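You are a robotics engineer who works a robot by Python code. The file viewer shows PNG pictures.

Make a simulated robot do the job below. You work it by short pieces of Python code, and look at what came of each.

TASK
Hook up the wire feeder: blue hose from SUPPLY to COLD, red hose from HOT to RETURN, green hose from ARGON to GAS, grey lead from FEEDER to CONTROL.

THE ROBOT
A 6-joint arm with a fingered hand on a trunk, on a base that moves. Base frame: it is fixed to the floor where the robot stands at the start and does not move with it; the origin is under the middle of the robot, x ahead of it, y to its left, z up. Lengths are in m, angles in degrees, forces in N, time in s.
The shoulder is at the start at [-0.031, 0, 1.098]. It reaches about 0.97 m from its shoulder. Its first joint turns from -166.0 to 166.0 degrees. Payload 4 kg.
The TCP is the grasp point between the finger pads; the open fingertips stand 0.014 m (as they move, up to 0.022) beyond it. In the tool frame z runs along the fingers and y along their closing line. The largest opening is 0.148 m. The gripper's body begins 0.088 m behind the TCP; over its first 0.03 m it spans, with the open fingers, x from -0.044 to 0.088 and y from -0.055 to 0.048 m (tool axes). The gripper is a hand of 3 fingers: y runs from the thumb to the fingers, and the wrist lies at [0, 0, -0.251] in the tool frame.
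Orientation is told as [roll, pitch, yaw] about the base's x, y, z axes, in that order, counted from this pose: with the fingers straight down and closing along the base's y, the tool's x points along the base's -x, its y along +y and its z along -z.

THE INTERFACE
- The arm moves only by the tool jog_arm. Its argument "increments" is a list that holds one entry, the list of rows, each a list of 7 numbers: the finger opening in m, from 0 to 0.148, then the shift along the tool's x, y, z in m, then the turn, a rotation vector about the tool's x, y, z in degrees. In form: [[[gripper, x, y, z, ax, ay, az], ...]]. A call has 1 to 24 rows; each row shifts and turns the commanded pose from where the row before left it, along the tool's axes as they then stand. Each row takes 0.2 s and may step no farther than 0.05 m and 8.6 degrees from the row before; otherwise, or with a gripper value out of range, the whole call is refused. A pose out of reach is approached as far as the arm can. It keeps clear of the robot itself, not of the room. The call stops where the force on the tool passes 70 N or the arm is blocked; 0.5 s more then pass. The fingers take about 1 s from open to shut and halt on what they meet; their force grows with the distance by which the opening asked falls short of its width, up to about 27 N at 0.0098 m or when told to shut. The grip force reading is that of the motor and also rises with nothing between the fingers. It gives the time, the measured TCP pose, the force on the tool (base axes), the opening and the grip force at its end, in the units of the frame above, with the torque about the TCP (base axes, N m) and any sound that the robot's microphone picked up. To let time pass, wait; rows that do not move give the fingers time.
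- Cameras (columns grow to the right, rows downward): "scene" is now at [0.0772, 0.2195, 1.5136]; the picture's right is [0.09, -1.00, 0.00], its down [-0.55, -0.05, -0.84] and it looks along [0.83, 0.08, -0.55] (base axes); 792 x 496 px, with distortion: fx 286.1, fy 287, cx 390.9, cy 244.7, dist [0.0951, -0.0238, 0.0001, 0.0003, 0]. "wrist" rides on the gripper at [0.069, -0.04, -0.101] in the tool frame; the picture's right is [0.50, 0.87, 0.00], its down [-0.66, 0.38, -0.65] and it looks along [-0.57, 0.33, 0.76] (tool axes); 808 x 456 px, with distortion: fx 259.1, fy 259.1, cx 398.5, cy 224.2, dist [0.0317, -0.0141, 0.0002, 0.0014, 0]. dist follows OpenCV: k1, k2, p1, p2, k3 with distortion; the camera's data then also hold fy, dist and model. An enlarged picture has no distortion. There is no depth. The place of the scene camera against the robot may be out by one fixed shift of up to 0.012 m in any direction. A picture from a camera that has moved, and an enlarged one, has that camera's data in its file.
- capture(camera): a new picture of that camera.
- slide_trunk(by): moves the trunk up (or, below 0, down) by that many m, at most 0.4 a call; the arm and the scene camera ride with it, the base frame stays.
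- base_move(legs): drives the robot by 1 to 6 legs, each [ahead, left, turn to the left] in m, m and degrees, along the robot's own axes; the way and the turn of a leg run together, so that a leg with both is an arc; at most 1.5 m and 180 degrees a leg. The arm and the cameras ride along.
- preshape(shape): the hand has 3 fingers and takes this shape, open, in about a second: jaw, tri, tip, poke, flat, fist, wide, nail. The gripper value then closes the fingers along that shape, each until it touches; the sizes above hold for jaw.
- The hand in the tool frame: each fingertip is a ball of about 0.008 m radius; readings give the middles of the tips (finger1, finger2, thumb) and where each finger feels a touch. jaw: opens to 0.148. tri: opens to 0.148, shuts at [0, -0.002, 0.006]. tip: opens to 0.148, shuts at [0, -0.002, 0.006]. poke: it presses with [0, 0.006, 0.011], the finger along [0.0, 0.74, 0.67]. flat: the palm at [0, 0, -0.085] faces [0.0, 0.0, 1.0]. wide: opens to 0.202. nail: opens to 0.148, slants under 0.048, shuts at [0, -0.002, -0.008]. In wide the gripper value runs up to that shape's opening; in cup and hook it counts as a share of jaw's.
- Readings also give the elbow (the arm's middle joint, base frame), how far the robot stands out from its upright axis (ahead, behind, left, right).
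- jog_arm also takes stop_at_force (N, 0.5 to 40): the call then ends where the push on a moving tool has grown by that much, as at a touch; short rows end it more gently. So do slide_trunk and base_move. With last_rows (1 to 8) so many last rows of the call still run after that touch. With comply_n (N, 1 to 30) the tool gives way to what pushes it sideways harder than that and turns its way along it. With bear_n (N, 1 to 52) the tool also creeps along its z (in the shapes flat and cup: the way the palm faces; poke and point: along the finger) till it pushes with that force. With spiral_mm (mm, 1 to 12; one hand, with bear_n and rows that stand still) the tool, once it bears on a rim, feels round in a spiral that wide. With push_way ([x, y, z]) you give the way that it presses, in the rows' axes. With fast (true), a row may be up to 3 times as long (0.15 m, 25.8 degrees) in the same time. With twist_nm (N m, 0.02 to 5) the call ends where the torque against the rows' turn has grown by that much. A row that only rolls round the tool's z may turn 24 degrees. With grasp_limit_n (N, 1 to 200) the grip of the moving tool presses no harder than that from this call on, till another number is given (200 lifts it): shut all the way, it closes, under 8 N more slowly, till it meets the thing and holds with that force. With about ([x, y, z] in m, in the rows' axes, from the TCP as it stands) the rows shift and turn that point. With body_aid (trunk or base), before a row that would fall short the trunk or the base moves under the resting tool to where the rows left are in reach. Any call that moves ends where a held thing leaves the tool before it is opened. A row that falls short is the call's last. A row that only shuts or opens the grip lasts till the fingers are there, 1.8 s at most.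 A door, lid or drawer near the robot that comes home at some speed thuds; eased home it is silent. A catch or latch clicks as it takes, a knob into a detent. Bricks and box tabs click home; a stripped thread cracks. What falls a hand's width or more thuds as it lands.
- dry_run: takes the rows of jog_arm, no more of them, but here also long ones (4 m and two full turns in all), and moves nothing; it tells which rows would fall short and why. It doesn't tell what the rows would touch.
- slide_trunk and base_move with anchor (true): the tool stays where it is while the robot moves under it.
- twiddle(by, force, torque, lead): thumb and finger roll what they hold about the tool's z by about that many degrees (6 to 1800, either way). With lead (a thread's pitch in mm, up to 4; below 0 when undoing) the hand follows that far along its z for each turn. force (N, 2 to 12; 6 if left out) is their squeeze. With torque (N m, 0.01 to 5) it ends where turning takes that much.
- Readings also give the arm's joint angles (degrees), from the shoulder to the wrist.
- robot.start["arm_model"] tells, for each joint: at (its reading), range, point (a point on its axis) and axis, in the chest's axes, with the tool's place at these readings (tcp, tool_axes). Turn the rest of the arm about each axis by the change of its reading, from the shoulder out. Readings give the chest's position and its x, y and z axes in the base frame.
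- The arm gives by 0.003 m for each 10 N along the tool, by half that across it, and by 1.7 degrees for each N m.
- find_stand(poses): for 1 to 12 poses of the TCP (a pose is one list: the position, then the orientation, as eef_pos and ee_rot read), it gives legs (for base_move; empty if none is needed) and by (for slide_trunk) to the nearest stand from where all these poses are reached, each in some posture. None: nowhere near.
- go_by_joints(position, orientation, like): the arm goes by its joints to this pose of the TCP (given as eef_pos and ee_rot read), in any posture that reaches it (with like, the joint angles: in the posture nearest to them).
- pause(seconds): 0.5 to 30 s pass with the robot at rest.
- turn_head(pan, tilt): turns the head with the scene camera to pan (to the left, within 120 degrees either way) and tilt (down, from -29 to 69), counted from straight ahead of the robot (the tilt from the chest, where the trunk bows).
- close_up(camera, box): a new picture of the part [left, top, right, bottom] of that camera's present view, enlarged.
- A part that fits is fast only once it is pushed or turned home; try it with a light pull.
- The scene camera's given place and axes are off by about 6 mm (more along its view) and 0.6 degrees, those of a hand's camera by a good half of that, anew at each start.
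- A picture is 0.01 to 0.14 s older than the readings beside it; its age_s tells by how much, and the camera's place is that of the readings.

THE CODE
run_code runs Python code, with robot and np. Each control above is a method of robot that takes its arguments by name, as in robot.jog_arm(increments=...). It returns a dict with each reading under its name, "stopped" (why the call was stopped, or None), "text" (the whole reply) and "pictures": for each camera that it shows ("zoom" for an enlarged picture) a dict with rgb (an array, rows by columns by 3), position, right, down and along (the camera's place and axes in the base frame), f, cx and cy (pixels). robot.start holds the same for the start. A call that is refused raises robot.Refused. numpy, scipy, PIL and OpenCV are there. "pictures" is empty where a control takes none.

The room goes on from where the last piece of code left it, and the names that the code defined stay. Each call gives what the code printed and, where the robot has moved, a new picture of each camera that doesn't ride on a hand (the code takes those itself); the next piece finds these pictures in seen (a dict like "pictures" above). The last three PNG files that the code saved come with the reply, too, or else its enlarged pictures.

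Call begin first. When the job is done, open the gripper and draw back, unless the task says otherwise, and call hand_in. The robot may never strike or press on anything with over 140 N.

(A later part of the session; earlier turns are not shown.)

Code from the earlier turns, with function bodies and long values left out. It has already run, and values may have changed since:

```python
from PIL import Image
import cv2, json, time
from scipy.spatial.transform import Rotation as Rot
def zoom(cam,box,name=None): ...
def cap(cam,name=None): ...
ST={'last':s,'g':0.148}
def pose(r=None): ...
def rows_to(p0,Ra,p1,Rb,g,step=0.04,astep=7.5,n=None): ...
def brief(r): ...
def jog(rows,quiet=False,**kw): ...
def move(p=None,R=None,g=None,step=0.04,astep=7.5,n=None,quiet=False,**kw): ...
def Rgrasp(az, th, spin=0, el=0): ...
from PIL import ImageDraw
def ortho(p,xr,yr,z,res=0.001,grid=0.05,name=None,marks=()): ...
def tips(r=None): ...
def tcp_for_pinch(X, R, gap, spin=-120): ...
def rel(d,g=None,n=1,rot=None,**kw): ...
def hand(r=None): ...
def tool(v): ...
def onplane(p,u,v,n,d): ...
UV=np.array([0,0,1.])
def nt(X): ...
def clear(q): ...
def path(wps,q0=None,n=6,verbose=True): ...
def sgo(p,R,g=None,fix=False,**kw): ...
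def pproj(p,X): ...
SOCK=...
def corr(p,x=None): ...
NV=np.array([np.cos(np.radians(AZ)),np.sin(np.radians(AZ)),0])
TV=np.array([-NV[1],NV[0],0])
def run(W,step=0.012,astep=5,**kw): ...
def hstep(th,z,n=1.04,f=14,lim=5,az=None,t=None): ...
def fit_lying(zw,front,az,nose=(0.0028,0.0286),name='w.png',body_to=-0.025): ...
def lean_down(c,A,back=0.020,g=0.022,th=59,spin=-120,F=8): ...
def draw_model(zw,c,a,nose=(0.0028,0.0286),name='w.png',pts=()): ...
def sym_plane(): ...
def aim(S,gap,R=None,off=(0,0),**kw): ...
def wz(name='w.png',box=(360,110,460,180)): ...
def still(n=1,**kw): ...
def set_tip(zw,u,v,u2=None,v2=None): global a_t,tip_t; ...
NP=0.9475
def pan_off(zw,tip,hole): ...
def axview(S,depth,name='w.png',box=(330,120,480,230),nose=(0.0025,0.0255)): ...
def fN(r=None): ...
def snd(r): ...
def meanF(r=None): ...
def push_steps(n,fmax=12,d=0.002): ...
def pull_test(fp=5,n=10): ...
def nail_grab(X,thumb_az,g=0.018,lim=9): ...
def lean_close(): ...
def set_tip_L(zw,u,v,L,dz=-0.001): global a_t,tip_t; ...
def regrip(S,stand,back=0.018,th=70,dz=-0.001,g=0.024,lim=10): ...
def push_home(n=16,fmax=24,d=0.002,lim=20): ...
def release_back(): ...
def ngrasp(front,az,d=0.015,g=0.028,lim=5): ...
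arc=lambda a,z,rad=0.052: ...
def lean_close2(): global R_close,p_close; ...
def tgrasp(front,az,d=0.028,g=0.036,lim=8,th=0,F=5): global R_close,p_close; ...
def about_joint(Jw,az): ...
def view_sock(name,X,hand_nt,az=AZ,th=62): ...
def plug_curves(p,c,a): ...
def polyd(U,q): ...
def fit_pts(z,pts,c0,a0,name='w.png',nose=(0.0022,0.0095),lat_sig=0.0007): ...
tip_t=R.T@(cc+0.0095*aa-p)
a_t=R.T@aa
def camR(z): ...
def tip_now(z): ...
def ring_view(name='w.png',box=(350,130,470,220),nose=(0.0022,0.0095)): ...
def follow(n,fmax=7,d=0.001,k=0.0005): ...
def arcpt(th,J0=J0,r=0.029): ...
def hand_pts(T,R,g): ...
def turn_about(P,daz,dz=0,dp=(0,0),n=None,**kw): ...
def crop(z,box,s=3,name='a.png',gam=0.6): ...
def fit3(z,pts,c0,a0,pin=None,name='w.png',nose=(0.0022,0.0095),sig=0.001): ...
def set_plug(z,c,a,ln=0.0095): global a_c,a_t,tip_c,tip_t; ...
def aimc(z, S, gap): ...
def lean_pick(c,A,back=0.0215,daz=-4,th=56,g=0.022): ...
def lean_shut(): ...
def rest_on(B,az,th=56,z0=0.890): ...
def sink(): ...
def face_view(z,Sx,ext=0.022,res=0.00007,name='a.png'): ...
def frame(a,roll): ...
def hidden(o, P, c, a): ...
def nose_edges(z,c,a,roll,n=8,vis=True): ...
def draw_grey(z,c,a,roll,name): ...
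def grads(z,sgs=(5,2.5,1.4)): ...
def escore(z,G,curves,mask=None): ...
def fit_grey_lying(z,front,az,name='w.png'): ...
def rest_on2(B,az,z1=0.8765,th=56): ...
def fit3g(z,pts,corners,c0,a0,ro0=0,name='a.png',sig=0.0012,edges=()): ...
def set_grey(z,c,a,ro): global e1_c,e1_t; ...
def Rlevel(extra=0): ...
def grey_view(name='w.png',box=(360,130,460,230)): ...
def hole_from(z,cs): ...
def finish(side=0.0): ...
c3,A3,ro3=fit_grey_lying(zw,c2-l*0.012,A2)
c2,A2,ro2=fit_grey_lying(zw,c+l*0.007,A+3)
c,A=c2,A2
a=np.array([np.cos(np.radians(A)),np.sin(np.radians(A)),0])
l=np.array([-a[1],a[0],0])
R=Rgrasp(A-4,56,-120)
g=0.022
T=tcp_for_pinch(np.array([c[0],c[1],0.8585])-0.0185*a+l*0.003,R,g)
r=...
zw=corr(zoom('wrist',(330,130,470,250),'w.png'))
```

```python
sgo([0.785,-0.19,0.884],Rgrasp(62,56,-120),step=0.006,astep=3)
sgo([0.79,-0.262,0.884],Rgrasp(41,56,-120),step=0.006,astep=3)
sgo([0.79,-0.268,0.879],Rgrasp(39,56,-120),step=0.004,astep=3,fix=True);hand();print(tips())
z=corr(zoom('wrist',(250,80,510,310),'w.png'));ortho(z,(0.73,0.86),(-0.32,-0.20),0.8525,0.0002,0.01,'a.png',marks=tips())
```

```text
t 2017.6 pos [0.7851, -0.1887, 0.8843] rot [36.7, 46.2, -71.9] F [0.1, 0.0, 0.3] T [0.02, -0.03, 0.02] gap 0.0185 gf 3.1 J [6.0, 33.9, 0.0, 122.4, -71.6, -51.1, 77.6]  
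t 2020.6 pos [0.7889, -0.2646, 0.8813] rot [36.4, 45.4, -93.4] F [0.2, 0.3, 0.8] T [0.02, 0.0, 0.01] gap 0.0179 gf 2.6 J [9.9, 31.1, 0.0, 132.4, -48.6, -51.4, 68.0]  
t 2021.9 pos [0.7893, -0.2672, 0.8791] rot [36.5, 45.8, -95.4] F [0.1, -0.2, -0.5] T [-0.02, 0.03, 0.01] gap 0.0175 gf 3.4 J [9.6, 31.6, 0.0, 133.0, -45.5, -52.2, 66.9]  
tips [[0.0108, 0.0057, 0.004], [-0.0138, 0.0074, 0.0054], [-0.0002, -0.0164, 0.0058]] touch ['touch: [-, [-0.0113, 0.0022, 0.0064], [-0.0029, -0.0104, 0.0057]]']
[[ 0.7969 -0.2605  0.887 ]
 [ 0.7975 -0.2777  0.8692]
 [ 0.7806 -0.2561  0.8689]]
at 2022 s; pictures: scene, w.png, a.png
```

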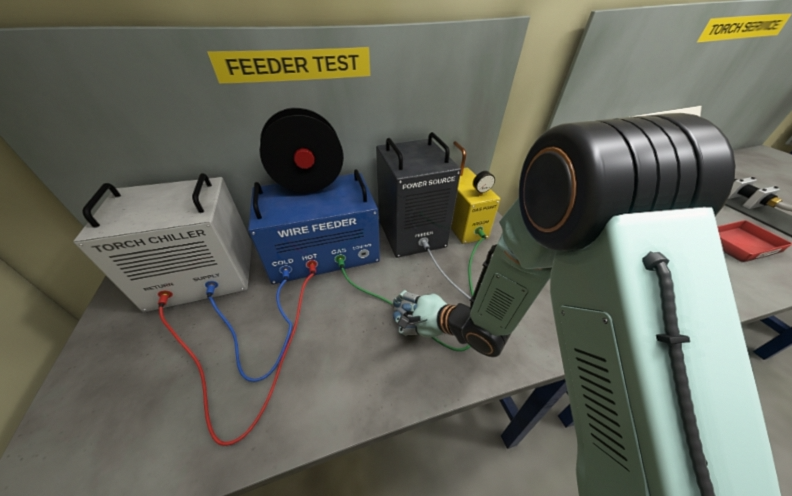

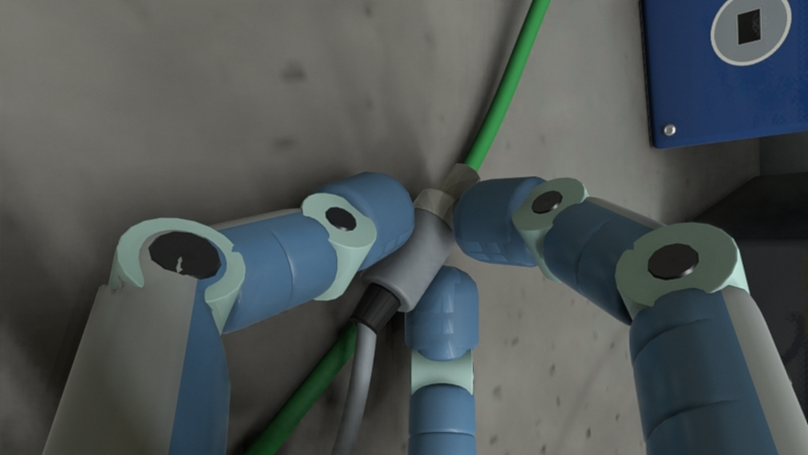

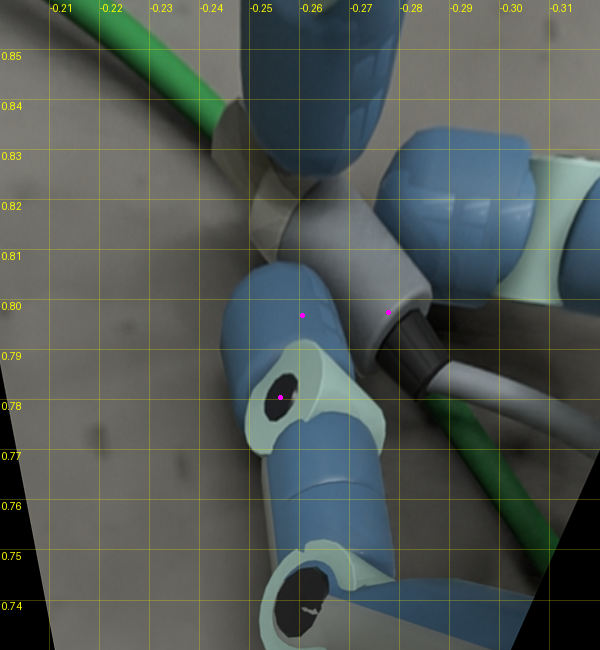

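```python
a=np.array([np.cos(np.radians(39)),np.sin(np.radians(39)),0]);l=np.array([-a[1],a[0],0])
r=jog([[0.0]+tool(-l*0.00245)+[0,0,0]]*4+[[0.0,0,0,0,0,0,0]]*2,quiet=True)
z=corr(zoom('wrist',(250,80,510,310)));ortho(z,(0.73,0.86),(-0.32,-0.20),0.8525,0.0002,0.01,'b.png',marks=tips());print(tips())
for k in range(12):
    r=jog([[0.0]+tool([0,0,-0.0008])+[0,0,0]]+[[0.0,0,0,0,0,0,0]]*3,quiet=True)
    print(np.round(tips()[:,2],4),meanF(),r['finger_gap'],r['gripper_force'])
    if meanF()[2]>1.8 or tips()[1:,2].mean()<0.8612: break
hand();print(tips())
z=corr(zoom('wrist',(250,80,510,310),'w.png'));ortho(z,(0.73,0.86),(-0.32,-0.20),0.8525,0.0002,0.01,'a.png',marks=tips())
```

```text
[[ 0.8044 -0.2664  0.8875]
 [ 0.805  -0.2836  0.8697]
 [ 0.7881 -0.262   0.8694]]
[0.8839 0.8661 0.8658] [ 0.2  0.2 -0.4] 0.0175 2.8
[0.884  0.8662 0.8659] [ 0.3 -0.1 -0.5] 0.0175 2.7
[0.884  0.8662 0.8659] [-0.   0.2 -0.2] 0.0175 3.2
[0.8834 0.8656 0.8653] [-0.2 -0.1 -0.1] 0.0175 3.3
[0.8824 0.8666 0.8643] [0.2 0.1 0.4] 0.0175 2.5
[0.8824 0.8666 0.8643] [0.3 0.7 0.2] 0.0175 2.8
[0.8823 0.8665 0.8642] [0.1 0.4 0.6] 0.0176 3.3
[0.8811 0.8634 0.863 ] [ 0.2  0.1 -0.3] 0.016 3.4
[0.8799 0.8621 0.8612] [-0.1 -0.  -0.3] 0.0162 3.4
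[0.8807 0.8629 0.862 ] [ 0.1  0.4 -0.3] 0.0162 3.4
[0.878  0.8609 0.8593] [-0.1  0.2 -0.7] 0.0162 3.8
tips [[0.0121, 0.007, 0.005], [-0.0121, 0.0075, 0.0048], [0.0004, -0.0157, 0.0065]] touch ['touch: [[0.0066, 0.0029, 0.0069], [-0.0086, 0.004, 0.0044], [-0.0004, -0.0092, 0.0052]]']
[[ 0.8042 -0.2667  0.878 ]
 [ 0.8029 -0.2839  0.8609]
 [ 0.7872 -0.2627  0.8593]]
at 2034 s; pictures: scene, b.png, w.png, a.png
```

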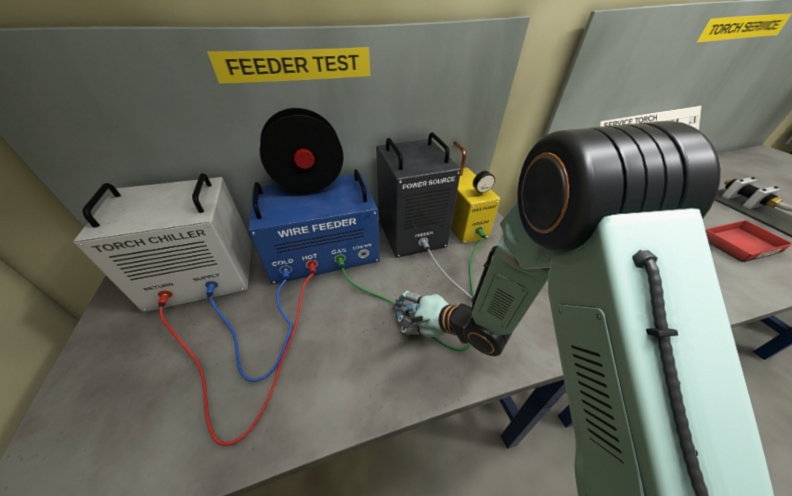

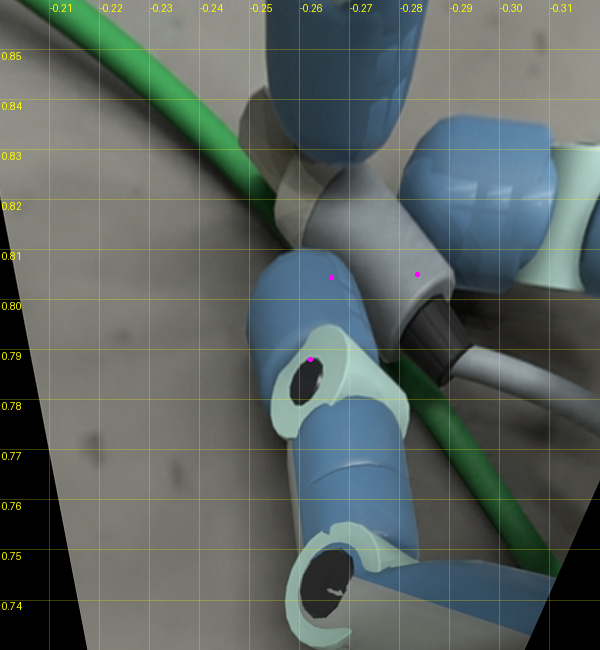

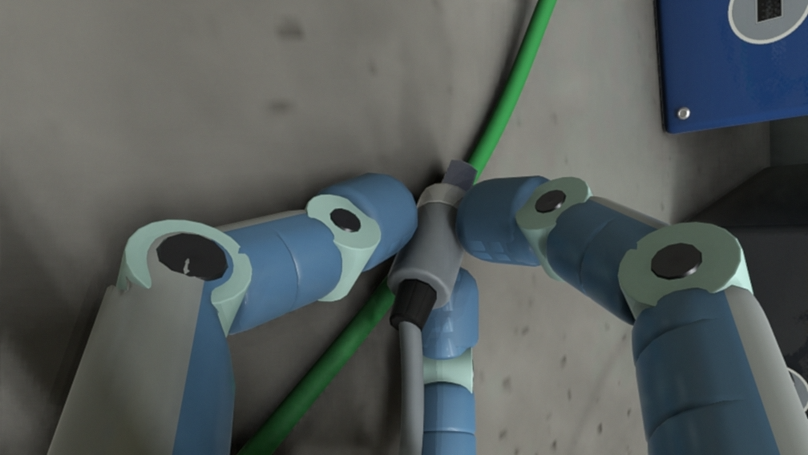

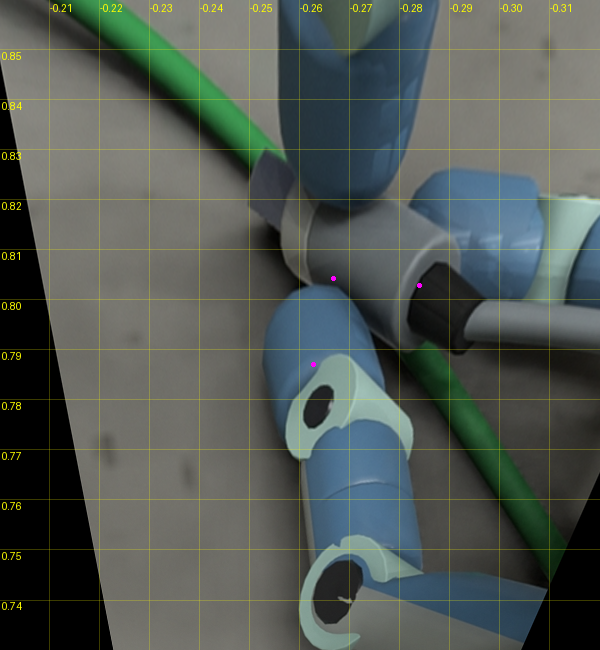

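```python
r=still(3,grasp_limit_n=9,quiet=True);hand()
r=jog([[0.0]+tool([0,0,0.003])+[0,0,0]]*4);hand()
r=still(3,grasp_limit_n=13,quiet=True)
sgo([0.84,-0.265,0.889],Rgrasp(25,60,-120),step=0.006,astep=3);hand()
z=corr(zoom('wrist',(350,140,460,260),'w.png'));crop(z,(280,40,520,420),name='b.png')
```

```text
tips [[0.0097, 0.0063, 0.0036], [-0.012, 0.0072, 0.0057], [0.0002, -0.015, 0.0064]] touch ['touch: [[0.0058, 0.0037, 0.0058], [-0.0078, 0.0036, 0.0037], [0.0008, -0.0088, 0.0053]]']
t 2035.9 pos [0.7954, -0.2744, 0.8807] rot [36.4, 45.7, -95.3] F [0.0, 0.3, 0.2] T [0.01, 0.01, 0.0] gap 0.016 gf 6.3 J [10.7, 31.4, 0.0, 132.1, -47.4, -51.6, 68.2]  
tips [[0.0097, 0.0063, 0.0036], [-0.0115, 0.0066, 0.0043], [0.0002, -0.015, 0.0064]] touch ['touch: [[0.0065, 0.0035, 0.0056], [-0.0079, 0.0044, 0.0037], [-0.0002, -0.0092, 0.0051]]']
t 2038.7 pos [0.8413, -0.2651, 0.8908] rot [41.3, 48.8, -105.3] F [0.9, 0.0, -0.6] T [0.0, -0.02, 0.03] gap 0.0156 gf 8.7 J [3.4, 33.0, 0.0, 130.2, -24.1, -53.1, 64.3]  
tips [[0.0097, 0.0063, 0.0036], [-0.0115, 0.0066, 0.0043], [0.0002, -0.0149, 0.0067]] touch ['touch: [[0.0066, 0.0038, 0.0061], [-0.0071, 0.0028, 0.0039], [-0.0002, -0.0088, 0.0045]]']
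at 2039 s; pictures: scene, w.png, b.png
```

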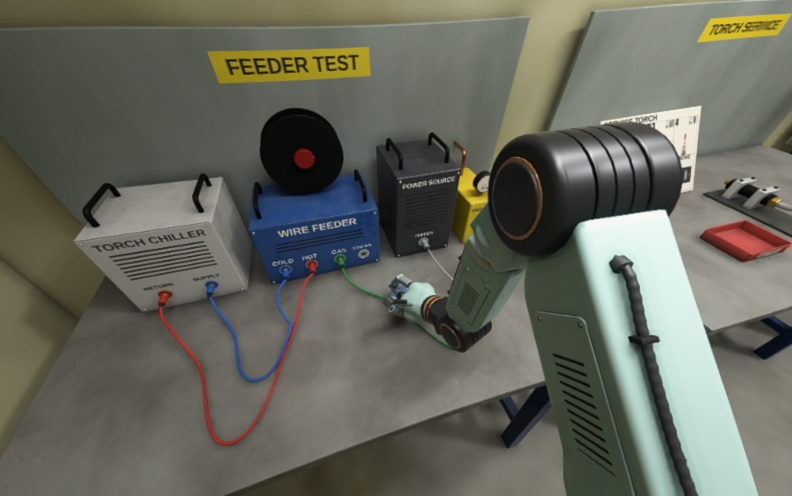

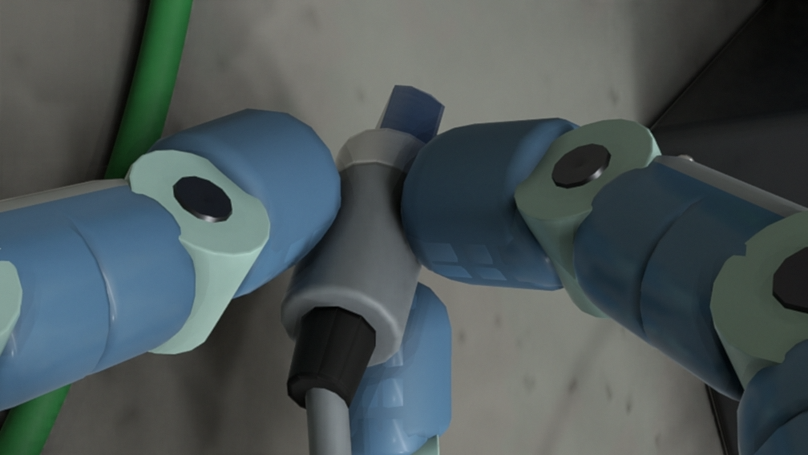

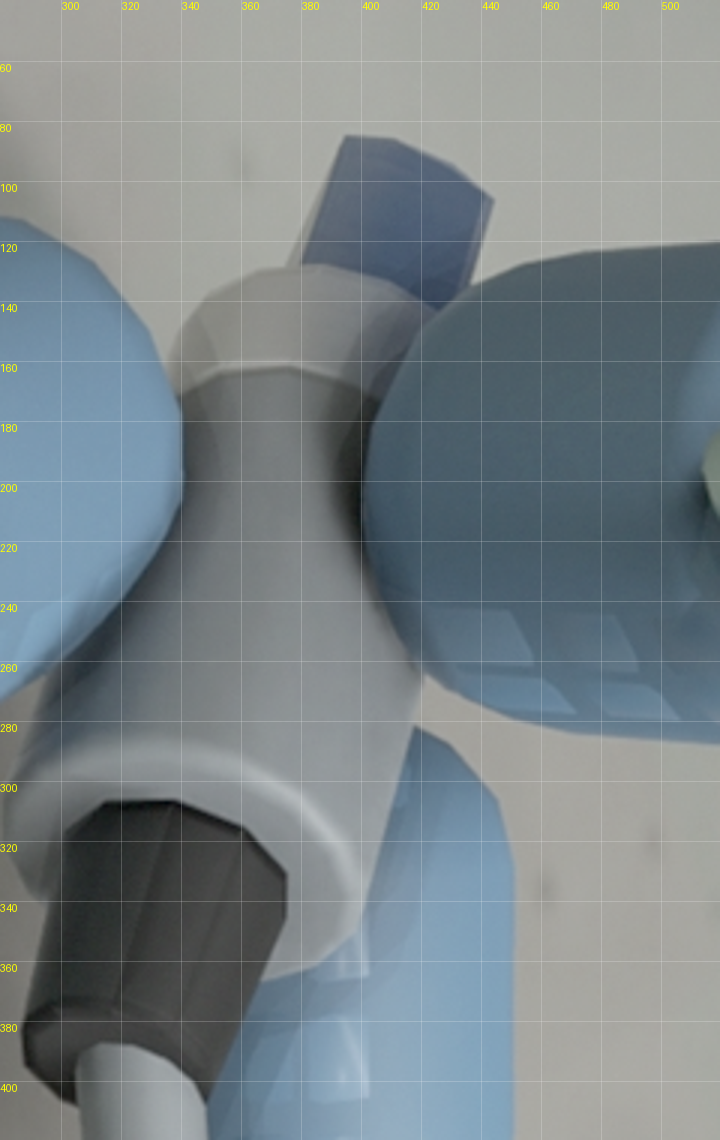

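```python
pts=dict(front=[(339,150),(349,137),(366,129),(388,127.5),(409,133),(423,141)],ring=[(340,170),(353,162),(376,160.5),(398,167)],
 body=[(295,266),(286,290),(420,268),(413,295),(404,327)],rear=[(280,311),(283,326),(291,338),(368,367),(385,361),(398,349)])
cen=tips().mean(0);a0=np.array([np.cos(np.radians(27)),np.sin(np.radians(27)),-0.2])
c1,a1,ro=fit3g(z,pts,{(1,1):(445,106),(1,-1):(394.5,85)},cen+a0*0.014,a0,ro0=55,edges=[((1,1),(436,133)),((1,-1),(380,127)),((-1,-1),(375,128))])
set_grey(z,c1,a1,ro);S=SOCK['CONTROL'].copy()
for ex in(0,180):
    R=Rlevel(ex);T=S-NV*0.02-R@tip_t;path([(T,R)])
    print({k:np.round(nt(v),3).tolist() for k,v in hand_pts(T+NV*0.031,R,0.014).items()})
```

```text
rms px 1.7 axis [ 0.9185  0.334  -0.2117] roll 51.7 +- 2.2 whL [0.0054 0.0039 0.0109] dist [0.0146 0.0125 0.013 ] along [-0.0112 -0.0165 -0.0132]
[ 0.935 -0.192  0.903] [-20.  50. 107.  37. -71.  -3.] err 0.000 min|J6| 53 clear 0.016 
{'f1': [0.94, -0.313, 0.911], 'f1k': [0.907, -0.275, 0.94], 'f2': [0.933, -0.337, 0.908], 'f2k': [0.882, -0.357, 0.927], 'th': [0.934, -0.321, 0.887], 'thk': [0.886, -0.303, 0.86], 'cam': [0.849, -0.223, 0.889], 'wrist': [0.691, -0.256, 0.941]}
[ 0.936 -0.198  0.896] [ -4.  60. 105. -13. -93. 189.] err 0.000 min|J6| 59 clear -0.052 LIMIT
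{'f1': [0.94, -0.338, 0.888], 'f1k': [0.907, -0.375, 0.86], 'f2': [0.933, -0.313, 0.892], 'f2k': [0.882, -0.293, 0.872], 'th': [0.934, -0.329, 0.912], 'thk': [0.886, -0.348, 0.939], 'cam': [0.849, -0.427, 0.91], 'wrist': [0.691, -0.394, 0.858]}
at 2039 s; pictures: a.png
```

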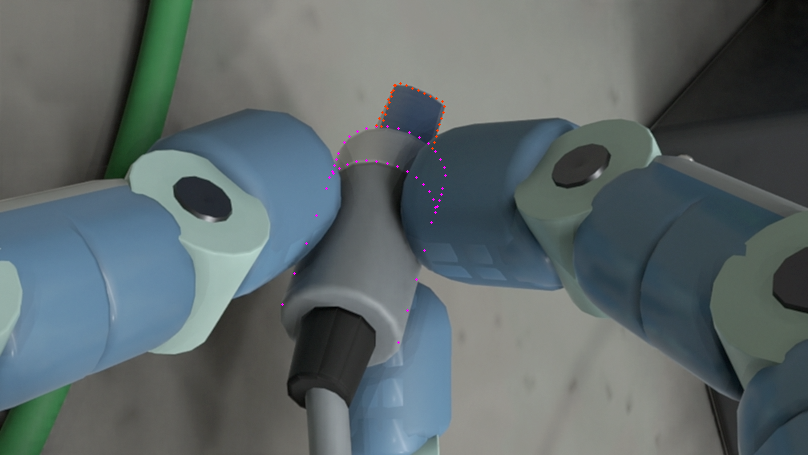

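```python
pw=corr(cap('wrist','w.png'));p,R=pose()
z2=corr(zoom('wrist',(160,150,420,400),'a.png'))
pt=dict(z2);
for k in('right','down','along'): pt[k]=R.T@z2[k]
pt['position']=R.T@(z2['position']-p)
# thumb lies in the tool's x=0 plane; show the plane x=+0.008 (its side facing the camera)
res=0.0002;ys=np.arange(0.0,-0.09,-res);zs=np.arange(0.02,-0.11,-res);Y,Z=np.meshgrid(ys,zs)
P=np.stack([np.full(Y.size,0.008),Y.ravel(),Z.ravel()],1);u=pproj(pt,P)
im=Image.fromarray(cv2.remap(z2['rgb'],u[:,0].reshape(Y.shape).astype('f4'),u[:,1].reshape(Y.shape).astype('f4'),cv2.INTER_CUBIC));dr=ImageDraw.Draw(im,'RGBA')
for y in np.arange(0,-0.09,-0.01): i=-y/res;dr.line([(i,0),(i,im.height)],fill=(255,255,0,60));dr.text((i,2),'%.0f'%(y*1000),fill=(255,255,0,255))
for zz in np.arange(0.02,-0.11,-0.01): j=(0.02-zz)/res;dr.line([(0,j),(im.width,j)],fill=(255,255,0,60));dr.text((2,j),'%.0f'%(zz*1000),fill=(255,255,0,255))
im.save('b.png')
```

```text
at 2039 s; pictures: w.png, a.png, b.png
```

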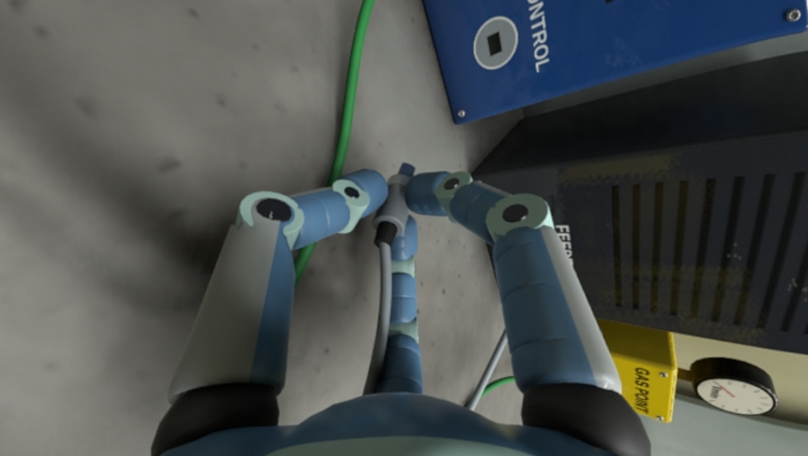

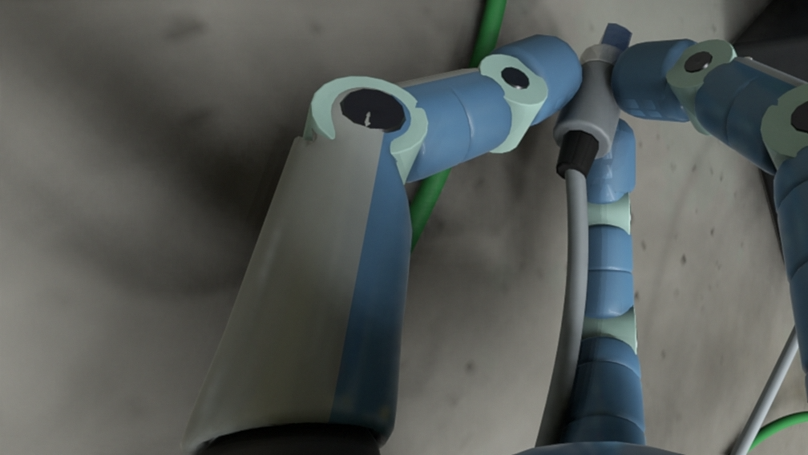

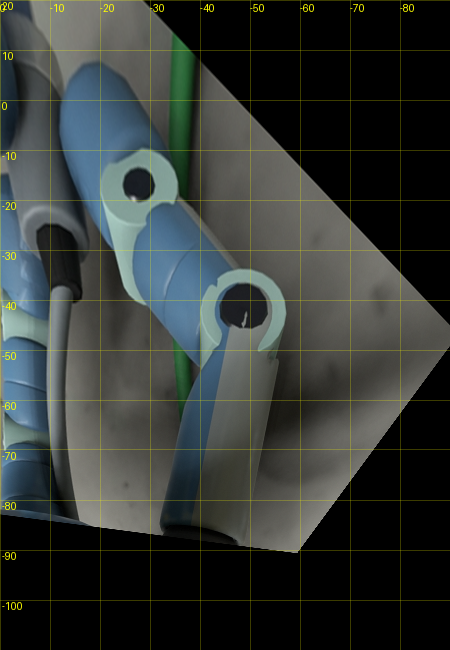

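```python
def Rpitch(deg,extra=0): return Rot.from_rotvec(TV*np.radians(deg)).as_matrix()@Rlevel(extra)
R=Rpitch(5);print(nt(R@a_t))
def lows(T,R): return dict(knuckle=np.round(nt(T+R@[0,-0.0485,-0.043])-[0,0,0.0095],4),base=np.round(nt(T+R@[0,-0.04,-0.088])-[0,0,0.011],4),cam=np.round(nt(T+R@[0.072,-0.042,-0.105])-[0,0,0.022],4))
T=S-NV*0.012-R@tip_t;print(lows(T,R))
p,R0_=pose()
run([(p+[0.02,0.02,0.03],R0_),(T+[0,0,0.03]-NV*0.015,R),(T+[0,0,0.018],R)],step=0.008,astep=3.5)
hand()
r=move(T,R,step=0.003,stop_at_force=2.5);hand()
z=grey_view(box=(350,120,470,230))
```

```text
[ 0.9962 -0.     -0.0872]
{'knuckle': array([ 0.8577, -0.3021,  0.8592]), 'base': array([ 0.8172, -0.2918,  0.8765]), 'cam': array([ 0.8221, -0.2187,  0.8758])}
t 2045.1 pos [0.946, -0.1911, 0.9227] rot [76.3, 6.5, -99.3] F [0.3, 0.0, -1.1] T [-0.03, 0.01, -0.02] gap 0.0156 gf 9.2 J [-20.2, 44.9, 0.0, 106.3, 39.5, -61.8, -8.9]  
tips [[0.0101, 0.0058, 0.0047], [-0.0115, 0.0066, 0.0043], [0.0002, -0.0149, 0.0067]] touch ['touch: [[0.0058, 0.0031, 0.0057], [-0.0072, 0.0039, 0.0038], [0.0002, -0.0091, 0.0051]]']
t 2046.8 pos [0.943, -0.1903, 0.9038] rot [76.3, 6.5, -99.3] F [-0.8, 0.7, 0.2] T [0.02, 0.0, 0.03] gap 0.0156 gf 9.1 J [-20.2, 47.2, 0.0, 106.0, 38.9, -63.3, -7.5]  
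tips [[0.0101, 0.0058, 0.0047], [-0.0115, 0.0066, 0.0043], [0.0002, -0.0149, 0.0067]] touch ['touch: [[0.0058, 0.0024, 0.0057], [-0.0069, 0.004, 0.0038], [0.0002, -0.0089, 0.0053]]']
tip-S [-0.0112  0.0013 -0.0018] axis [ 0.996  -0.0018 -0.0894] roll -0.1
at 2047 s; pictures: scene, w.png
```

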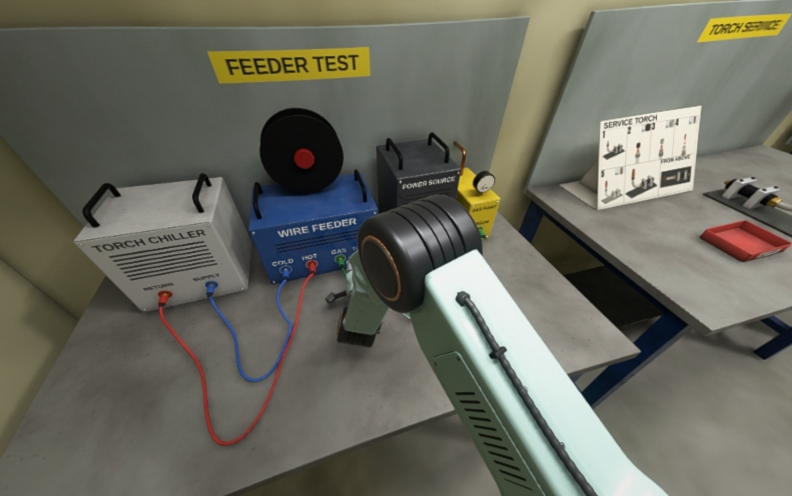

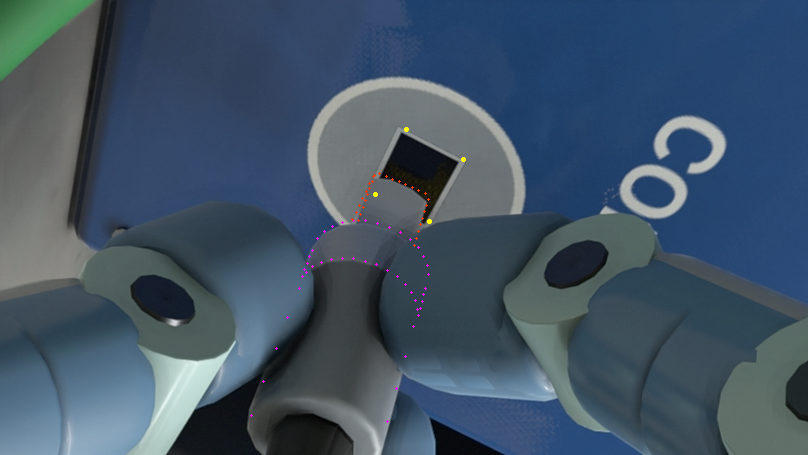

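```python
S=hole_from(z,[(402,133),(458,163)])-TV*0.0065;d=nt(tip_now(z))-nt(S);print(d)
r=jog([[0.0]+tool((-TV*d[1]-UV*d[2]+NV*(-d[0]-0.004))/3)+[0,0,0]]*3+[[0.0,0,0,0,0,0,0]]*2,quiet=True);print(meanF());hand()
z=grey_view(box=(370,140,450,200));Image.fromarray((255*(z['rgb']/255.)**0.7).astype('u1')).save('a.png')
```

```text
[[0.0, 0.0001, -0.0044], [-0.0, -0.0001, 0.0044]]
[-0.0109  0.002  -0.0014]
[-0.3  0.2 -0.2]
tips [[0.0101, 0.0058, 0.0047], [-0.0115, 0.0066, 0.0043], [0.0002, -0.0149, 0.0067]] touch ['touch: [[0.0064, 0.0025, 0.0056], [-0.0072, 0.004, 0.003], [0.0002, -0.0104, 0.0052]]']
tip-S [-0.0033 -0.0003  0.0008] axis [ 0.9962 -0.0027 -0.0879] roll 0.1
at 2048 s; pictures: scene, w.png, a.png
```

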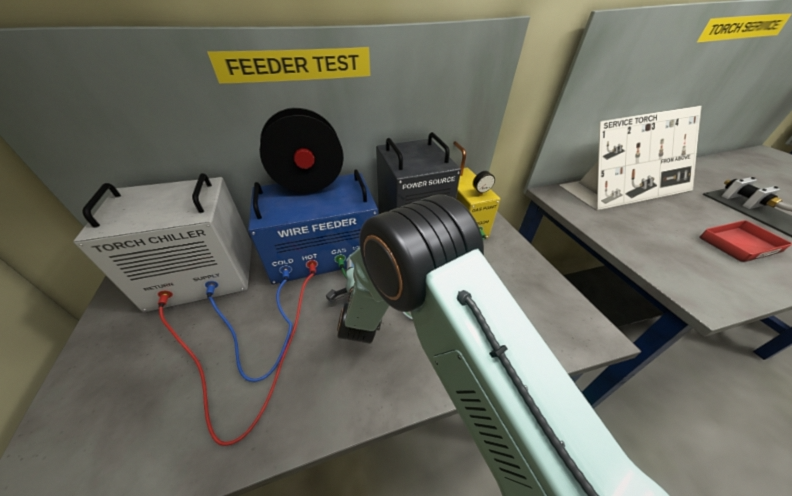

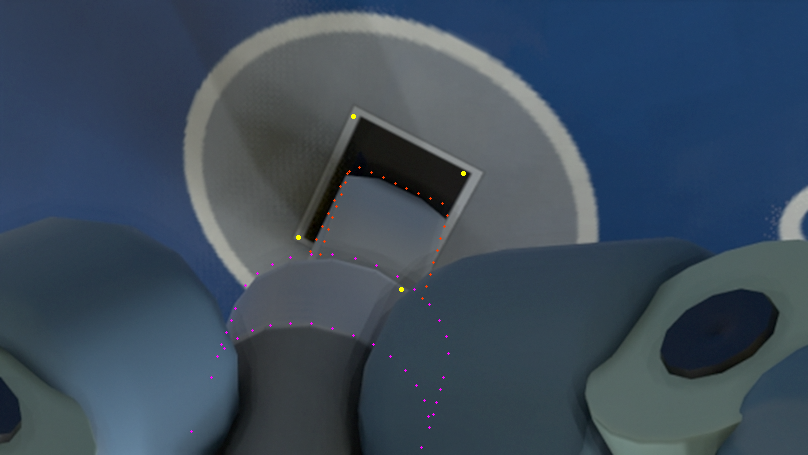

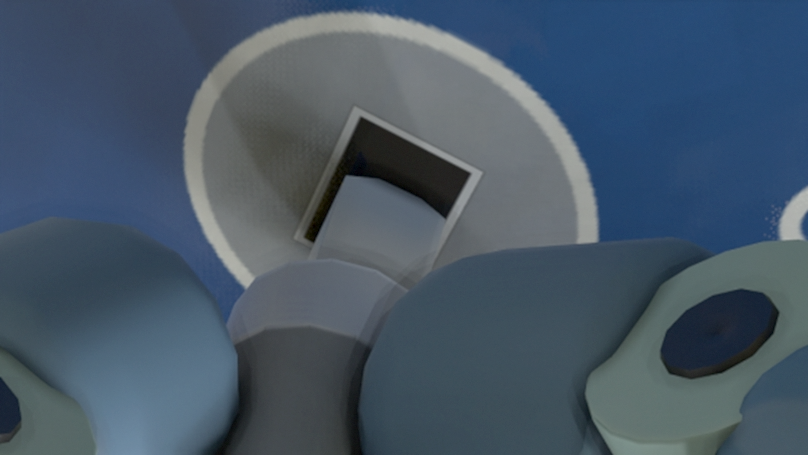

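```python
P=np.array([onplane(z,u,v,NV,NP) for u,v in [(360,117),(470,174),(305,237)]]);S=(P[1]+P[2])/2;print(np.round([nt(p)-nt(S) for p in P],4))
d=nt(tip_now(z))-nt(S);print('model',d)
for gap in(0.003,0.004,0.005):
    Q=[nt(onplane(z,346,175,NV,NP-gap-0.0003))-nt(S),nt(onplane(z,447,219,NV,NP-gap+0.0003))-nt(S)]
    print(gap,np.round(Q,4).tolist(),'tilt',np.degrees(np.arctan2(Q[1][1]-Q[0][1],Q[1][2]-Q[0][2])))
```

```text
[[ 0.      0.0065 -0.0045]
 [-0.      0.0064  0.0045]
 [ 0.     -0.0064 -0.0045]]
model [-0.0033 -0.0006  0.0003]
0.003 [[-0.0033, 0.0039, -0.0036], [-0.0027, 0.004, 0.0044]] tilt 0.8181815801515967
0.004 [[-0.0043, 0.0047, -0.0036], [-0.0037, 0.0048, 0.0044]] tilt 0.7851618716610309
0.005 [[-0.0053, 0.0056, -0.0036], [-0.0047, 0.0057, 0.0043]] tilt 0.751543268709053
at 2048 s; pictures: none, as the robot has not moved
```

```python
p_touch=pose()[0]-NV*d[0]
r=jog([[0.0]+tool(TV*0.001-UV*0.0003+NV*0.0025)+[0,0,0]]+[[0.0,0,0,0,0,0,0]]*3,quiet=True);print(meanF())
z=grey_view('a.png',box=(370,140,450,200))
r=jog([[0.0]+tool(NV*0.0015)+[0,0,0]]*3,stop_at_force=3);print('depth',nt(pose()[0]-p_touch));r=still(3,quiet=True);print(meanF())
z=grey_view('w.png',box=(370,140,450,200))
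```

```text
[-2.1  0.1 -0.3]
tip-S [-0.0023  0.0012 -0.0008] axis [ 0.9959 -0.0026 -0.0907] roll 0.1
t 2050.2 pos [0.9519, -0.1913, 0.9066] rot [76.3, 6.5, -99.3] F [-2.1, 0.0, 0.1] T [0.02, 0.02, -0.02] gap 0.0145 gf 13.0 J [-19.8, 47.4, 0.0, 104.4, 38.9, -62.1, -8.3] STOP: stopped in row 3: the force on the tool changed by as much as was asked; the commanded pose now lies on the row's line, as far along as the tool got
depth [-0.0015  0.0012  0.0012]
[-1.2  0.5  0.3]
tip-S [-0.0023  0.0017 -0.0006] axis [ 0.9959 -0.0023 -0.0905] roll 0.1
at 2051 s; pictures: scene, a.png, w.png
```

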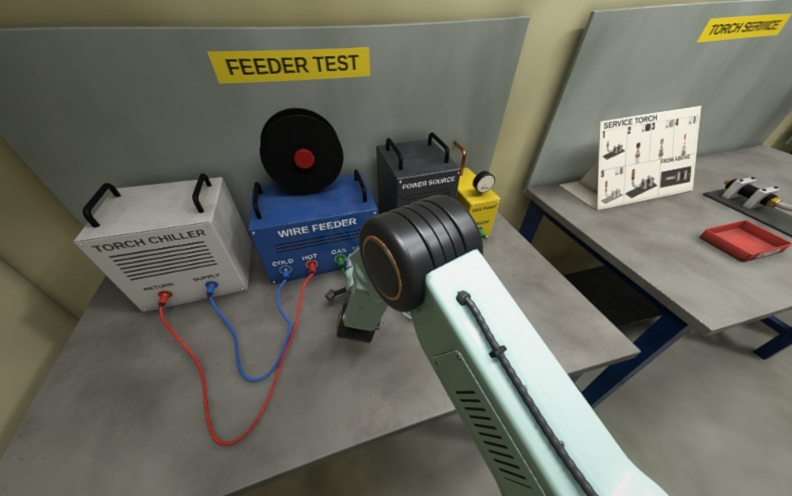

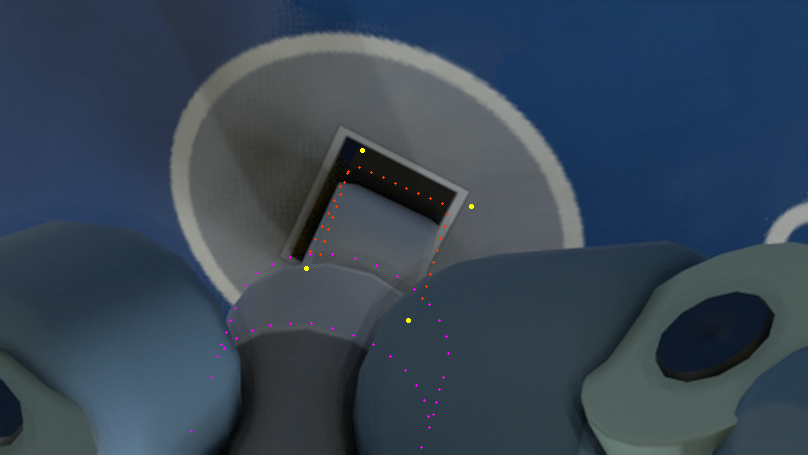

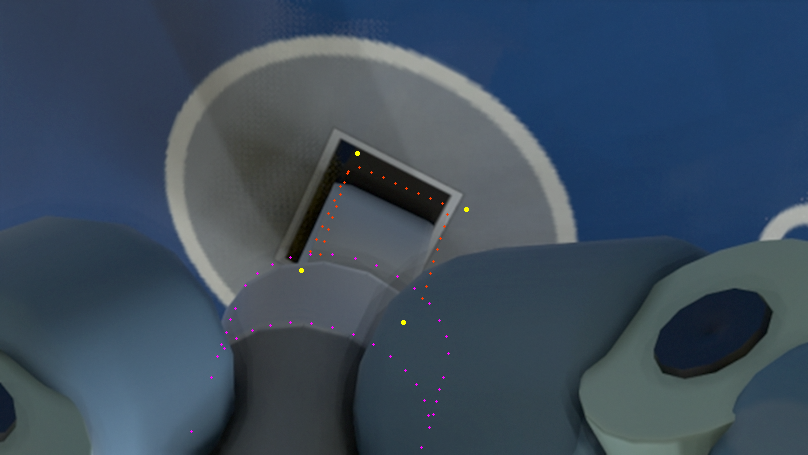

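```python
P=np.array([onplane(z,u,v,NV,NP) for u,v in [(341,139),(450,196),(285,260)]]);S=(P[1]+P[2])/2
Q=np.array([nt(onplane(z,335,184,NV,NP-0.0008))-nt(S),nt(onplane(z,433,228,NV,NP-0.0004))-nt(S)]);print(Q)
dt_=0.0059-Q[:,1].mean();dz_=-Q[:,2].mean();print(dt_,dz_)
p_touch=pose()[0].copy()
r=jog([[0.0]+tool(-NV*0.002)+[0,0,0]]+[[0.0]+tool((TV*dt_+UV*dz_)/2)+[0,0,0]]*2+[[0.0,0,0,0,0,0,0]]*2,quiet=True);print(meanF())
z=grey_view('a.png',box=(370,140,450,200))
r=jog([[0.0]+tool(NV*0.0015)+[0,0,0]]*4,stop_at_force=3);print('depth',nt(pose()[0]-p_touch));r=still(3,quiet=True);print(meanF())
z=grey_view('w.png',box=(370,140,450,200))
```

```text
[[-0.0008  0.0033 -0.0035]
 [-0.0004  0.0035  0.0045]]
0.0024935232834674527 -0.0005253159583077371
[-0.1 -0.1 -0.2]
tip-S [-0.003   0.0024  0.0007] axis [ 0.9959 -0.0015 -0.0908] roll 0.0
t 2053.4 pos [0.9549, -0.1874, 0.9061] rot [76.3, 6.5, -99.3] F [-0.9, -0.4, -0.4] T [0.0, 0.0, 0.0] gap 0.0156 gf 12.3 J [-20.0, 47.6, 0.0, 103.6, 39.3, -61.7, -8.8] STOP: stopped in row 4: the force on the tool changed by as much as was asked; the commanded pose now lies on the row's line, as far along as the tool got
depth [ 0.0034  0.0035 -0.0005]
[-1.1 -0.1  0.2]
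tip-S [0.0002 0.003  0.0004] axis [ 0.9961 -0.0024 -0.0885] roll 0.0
at 2054 s; pictures: scene, a.png, w.png
```

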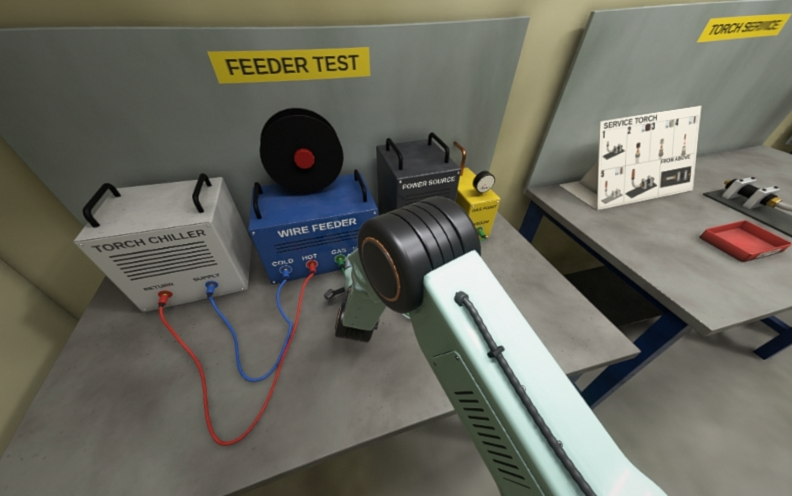

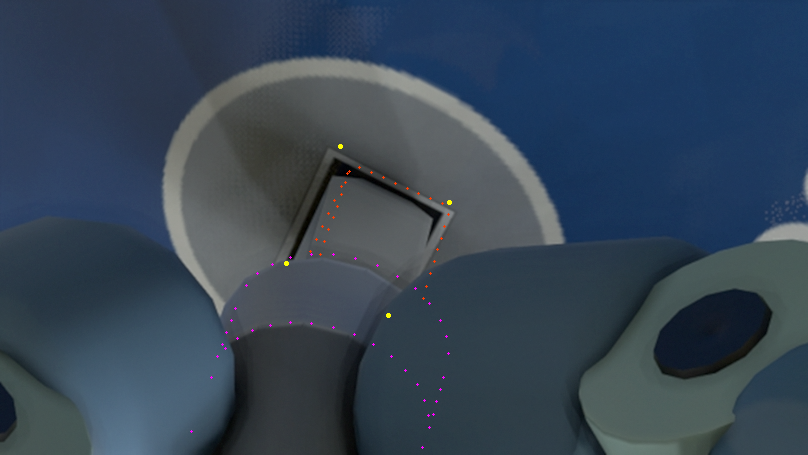

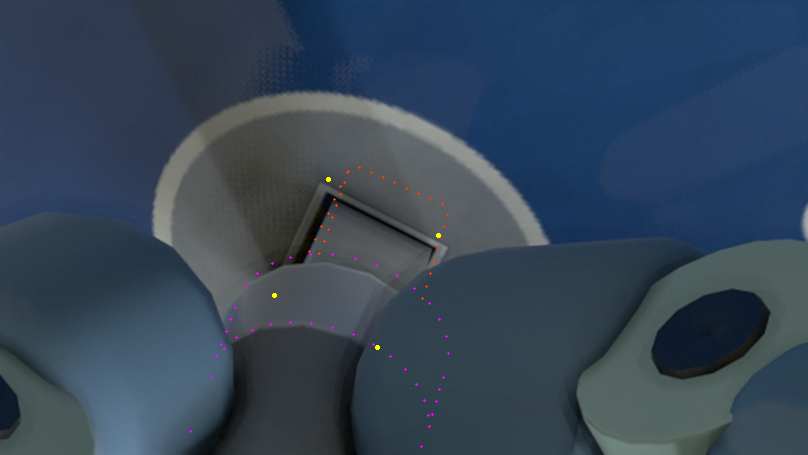

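```python
p,R=pose();tp=p+R@tip_t;Q_=Rot.from_rotvec(-TV*np.radians(2)).as_matrix()
r=jog(rows_to(p,R,tp+Q_@(p-tp),Q_@R,0.0,n=3)+[[0.0,0,0,0,0,0,0]]*2,quiet=True);print(meanF())
r=follow(4,fmax=8);hand()
ok=push_home(n=14,fmax=20,d=0.0015,lim=18);print(ok);hand()
z=grey_view('w.png',box=(360,130,460,230))
```

```text
[-2.1  1.   0.2]
depth [ 0.0028  0.0035 -0.0016] F [-2.6  0.3 -0.1] T [-0.01  0.01 -0.02] gap 0.0143  
depth [ 0.0037  0.0039 -0.0017] F [-3.7  0.3  0. ] T [-0.02  0.02  0.01] gap 0.0142  
depth [ 0.0041  0.0043 -0.0021] F [-4.7 -0.2  0.6] T [-0.01  0.03  0.  ] gap 0.0142  
depth [ 0.0049  0.003  -0.0028] F [-5.5 -0.5 -0.1] T [ 0.01 -0.01 -0.03] gap 0.0142  
tips [[0.0091, 0.0052, 0.0039], [-0.0109, 0.0059, 0.0055], [-0.0003, -0.0148, 0.0058]] touch ['touch: [[0.0048, 0.0027, 0.0051], [-0.0068, 0.0037, 0.0045], [0.0005, -0.0103, 0.0046]]']
depth [ 0.0065  0.0041 -0.0022] F [-6.2  0.8 -1.2] gap 0.015  
depth [ 0.0068  0.0045 -0.0021] F [-8.  -1.6 -1.1] gap 0.015  
depth [ 0.0071  0.0043 -0.0022] F [-10.1  -0.3  -0.9] gap 0.0152  
depth [ 0.0075  0.0044 -0.0029] F [-12.8  -1.   -0.5] gap 0.015  
depth [ 0.0081  0.0027 -0.0021] F [-16.4  -0.3  -0.8] gap 0.0156  
depth [ 0.0083  0.0025 -0.0024] F [-16.9  -0.5   0.8] gap 0.0156  
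depth [ 0.0091  0.0034 -0.002 ] F [-19.5  -0.2  -0.2] gap 0.0162  
depth [ 0.0105  0.0027 -0.002 ] F [-18.9  -0.6   0.5] gap 0.0163  
depth [ 0.0115  0.003  -0.0025] F [-21.1  -0.8   0.1] gap 0.0163  
False
tips [[0.0076, 0.0055, 0.0031], [-0.0121, 0.0059, 0.0038], [0.0003, -0.0152, 0.006]] touch ['touch: [[0.0044, 0.0017, 0.0054], [-0.0079, 0.0034, 0.0036], [-0.0009, -0.0103, 0.0048]]']
tip-S [0.0086 0.0037 0.0004] axis [ 0.9984 -0.0047 -0.0565] roll -0.1
at 2068 s; pictures: scene, w.png
```

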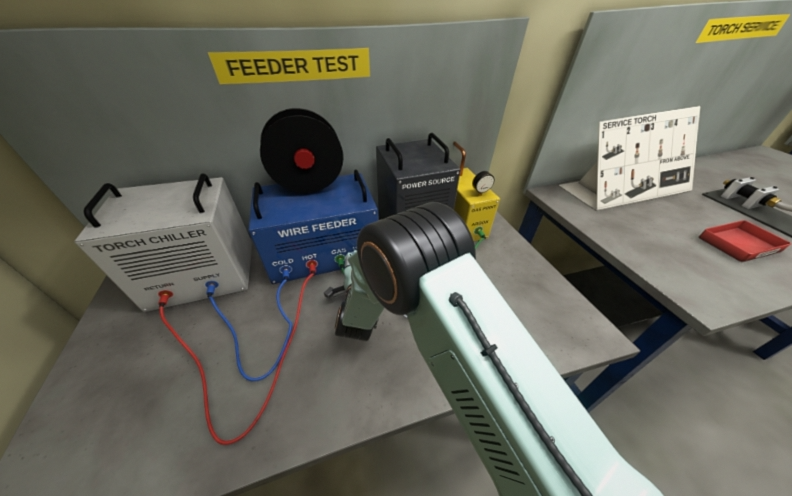

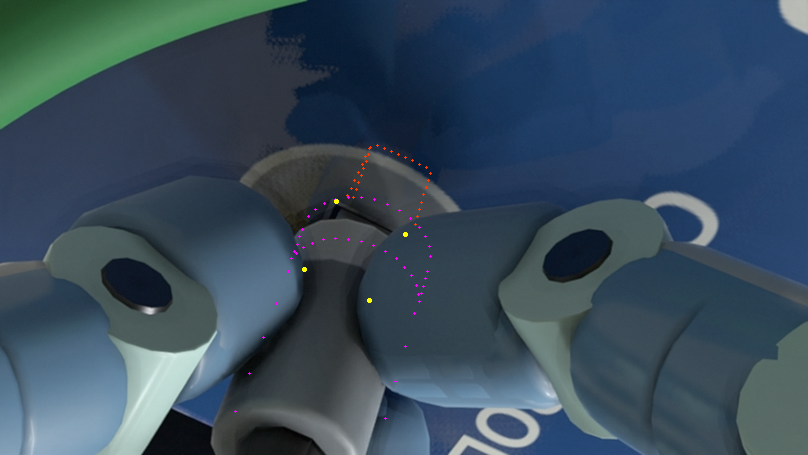

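```python
print(ST['last']['wrist_torque'])
for k in range(5):
    r=jog([[0.0]+tool(-NV*0.00075)+[0,0,0]]*2+[[0.0,0,0,0,0,0,0]]*3,quiet=True)
    print('depth',nt(pose()[0]-p_touch),meanF(),np.round(nt(np.array(r['wrist_torque'])),2))
    if meanF()[0]>-6: break
hand()
z=corr(zoom('wrist',(350,160,440,275),'w.png'));crop(z,(270,20,530,420),name='b.png')
```

```text
[-0.02, 0.1, 0.01]
depth [ 0.0116  0.003  -0.0024] [-18.2  -0.5  -0.7] [ 0.01  0.06 -0.01]
depth [ 0.0114  0.003  -0.0026] [-13.4  -1.6   0.5] [-0.01  0.04 -0.02]
depth [ 0.0112  0.003  -0.0024] [-11.7  -1.9  -1.2] [-0.    0.04 -0.01]
depth [ 0.011   0.0029 -0.0026] [-8.7 -0.3  0.6] [0.01 0.02 0.01]
depth [ 0.0102  0.003  -0.0012] [-4.  -1.  -1.1] [-0.01 -0.04  0.04]
tips [[0.0076, 0.0055, 0.0031], [-0.0121, 0.0059, 0.0038], [0.0003, -0.0152, 0.006]] touch ['touch: [[0.004, 0.0027, 0.0041], [-0.0075, 0.0027, 0.0043], [-0.0015, -0.0093, 0.005]]']
at 2074 s; pictures: scene, w.png, b.png
```

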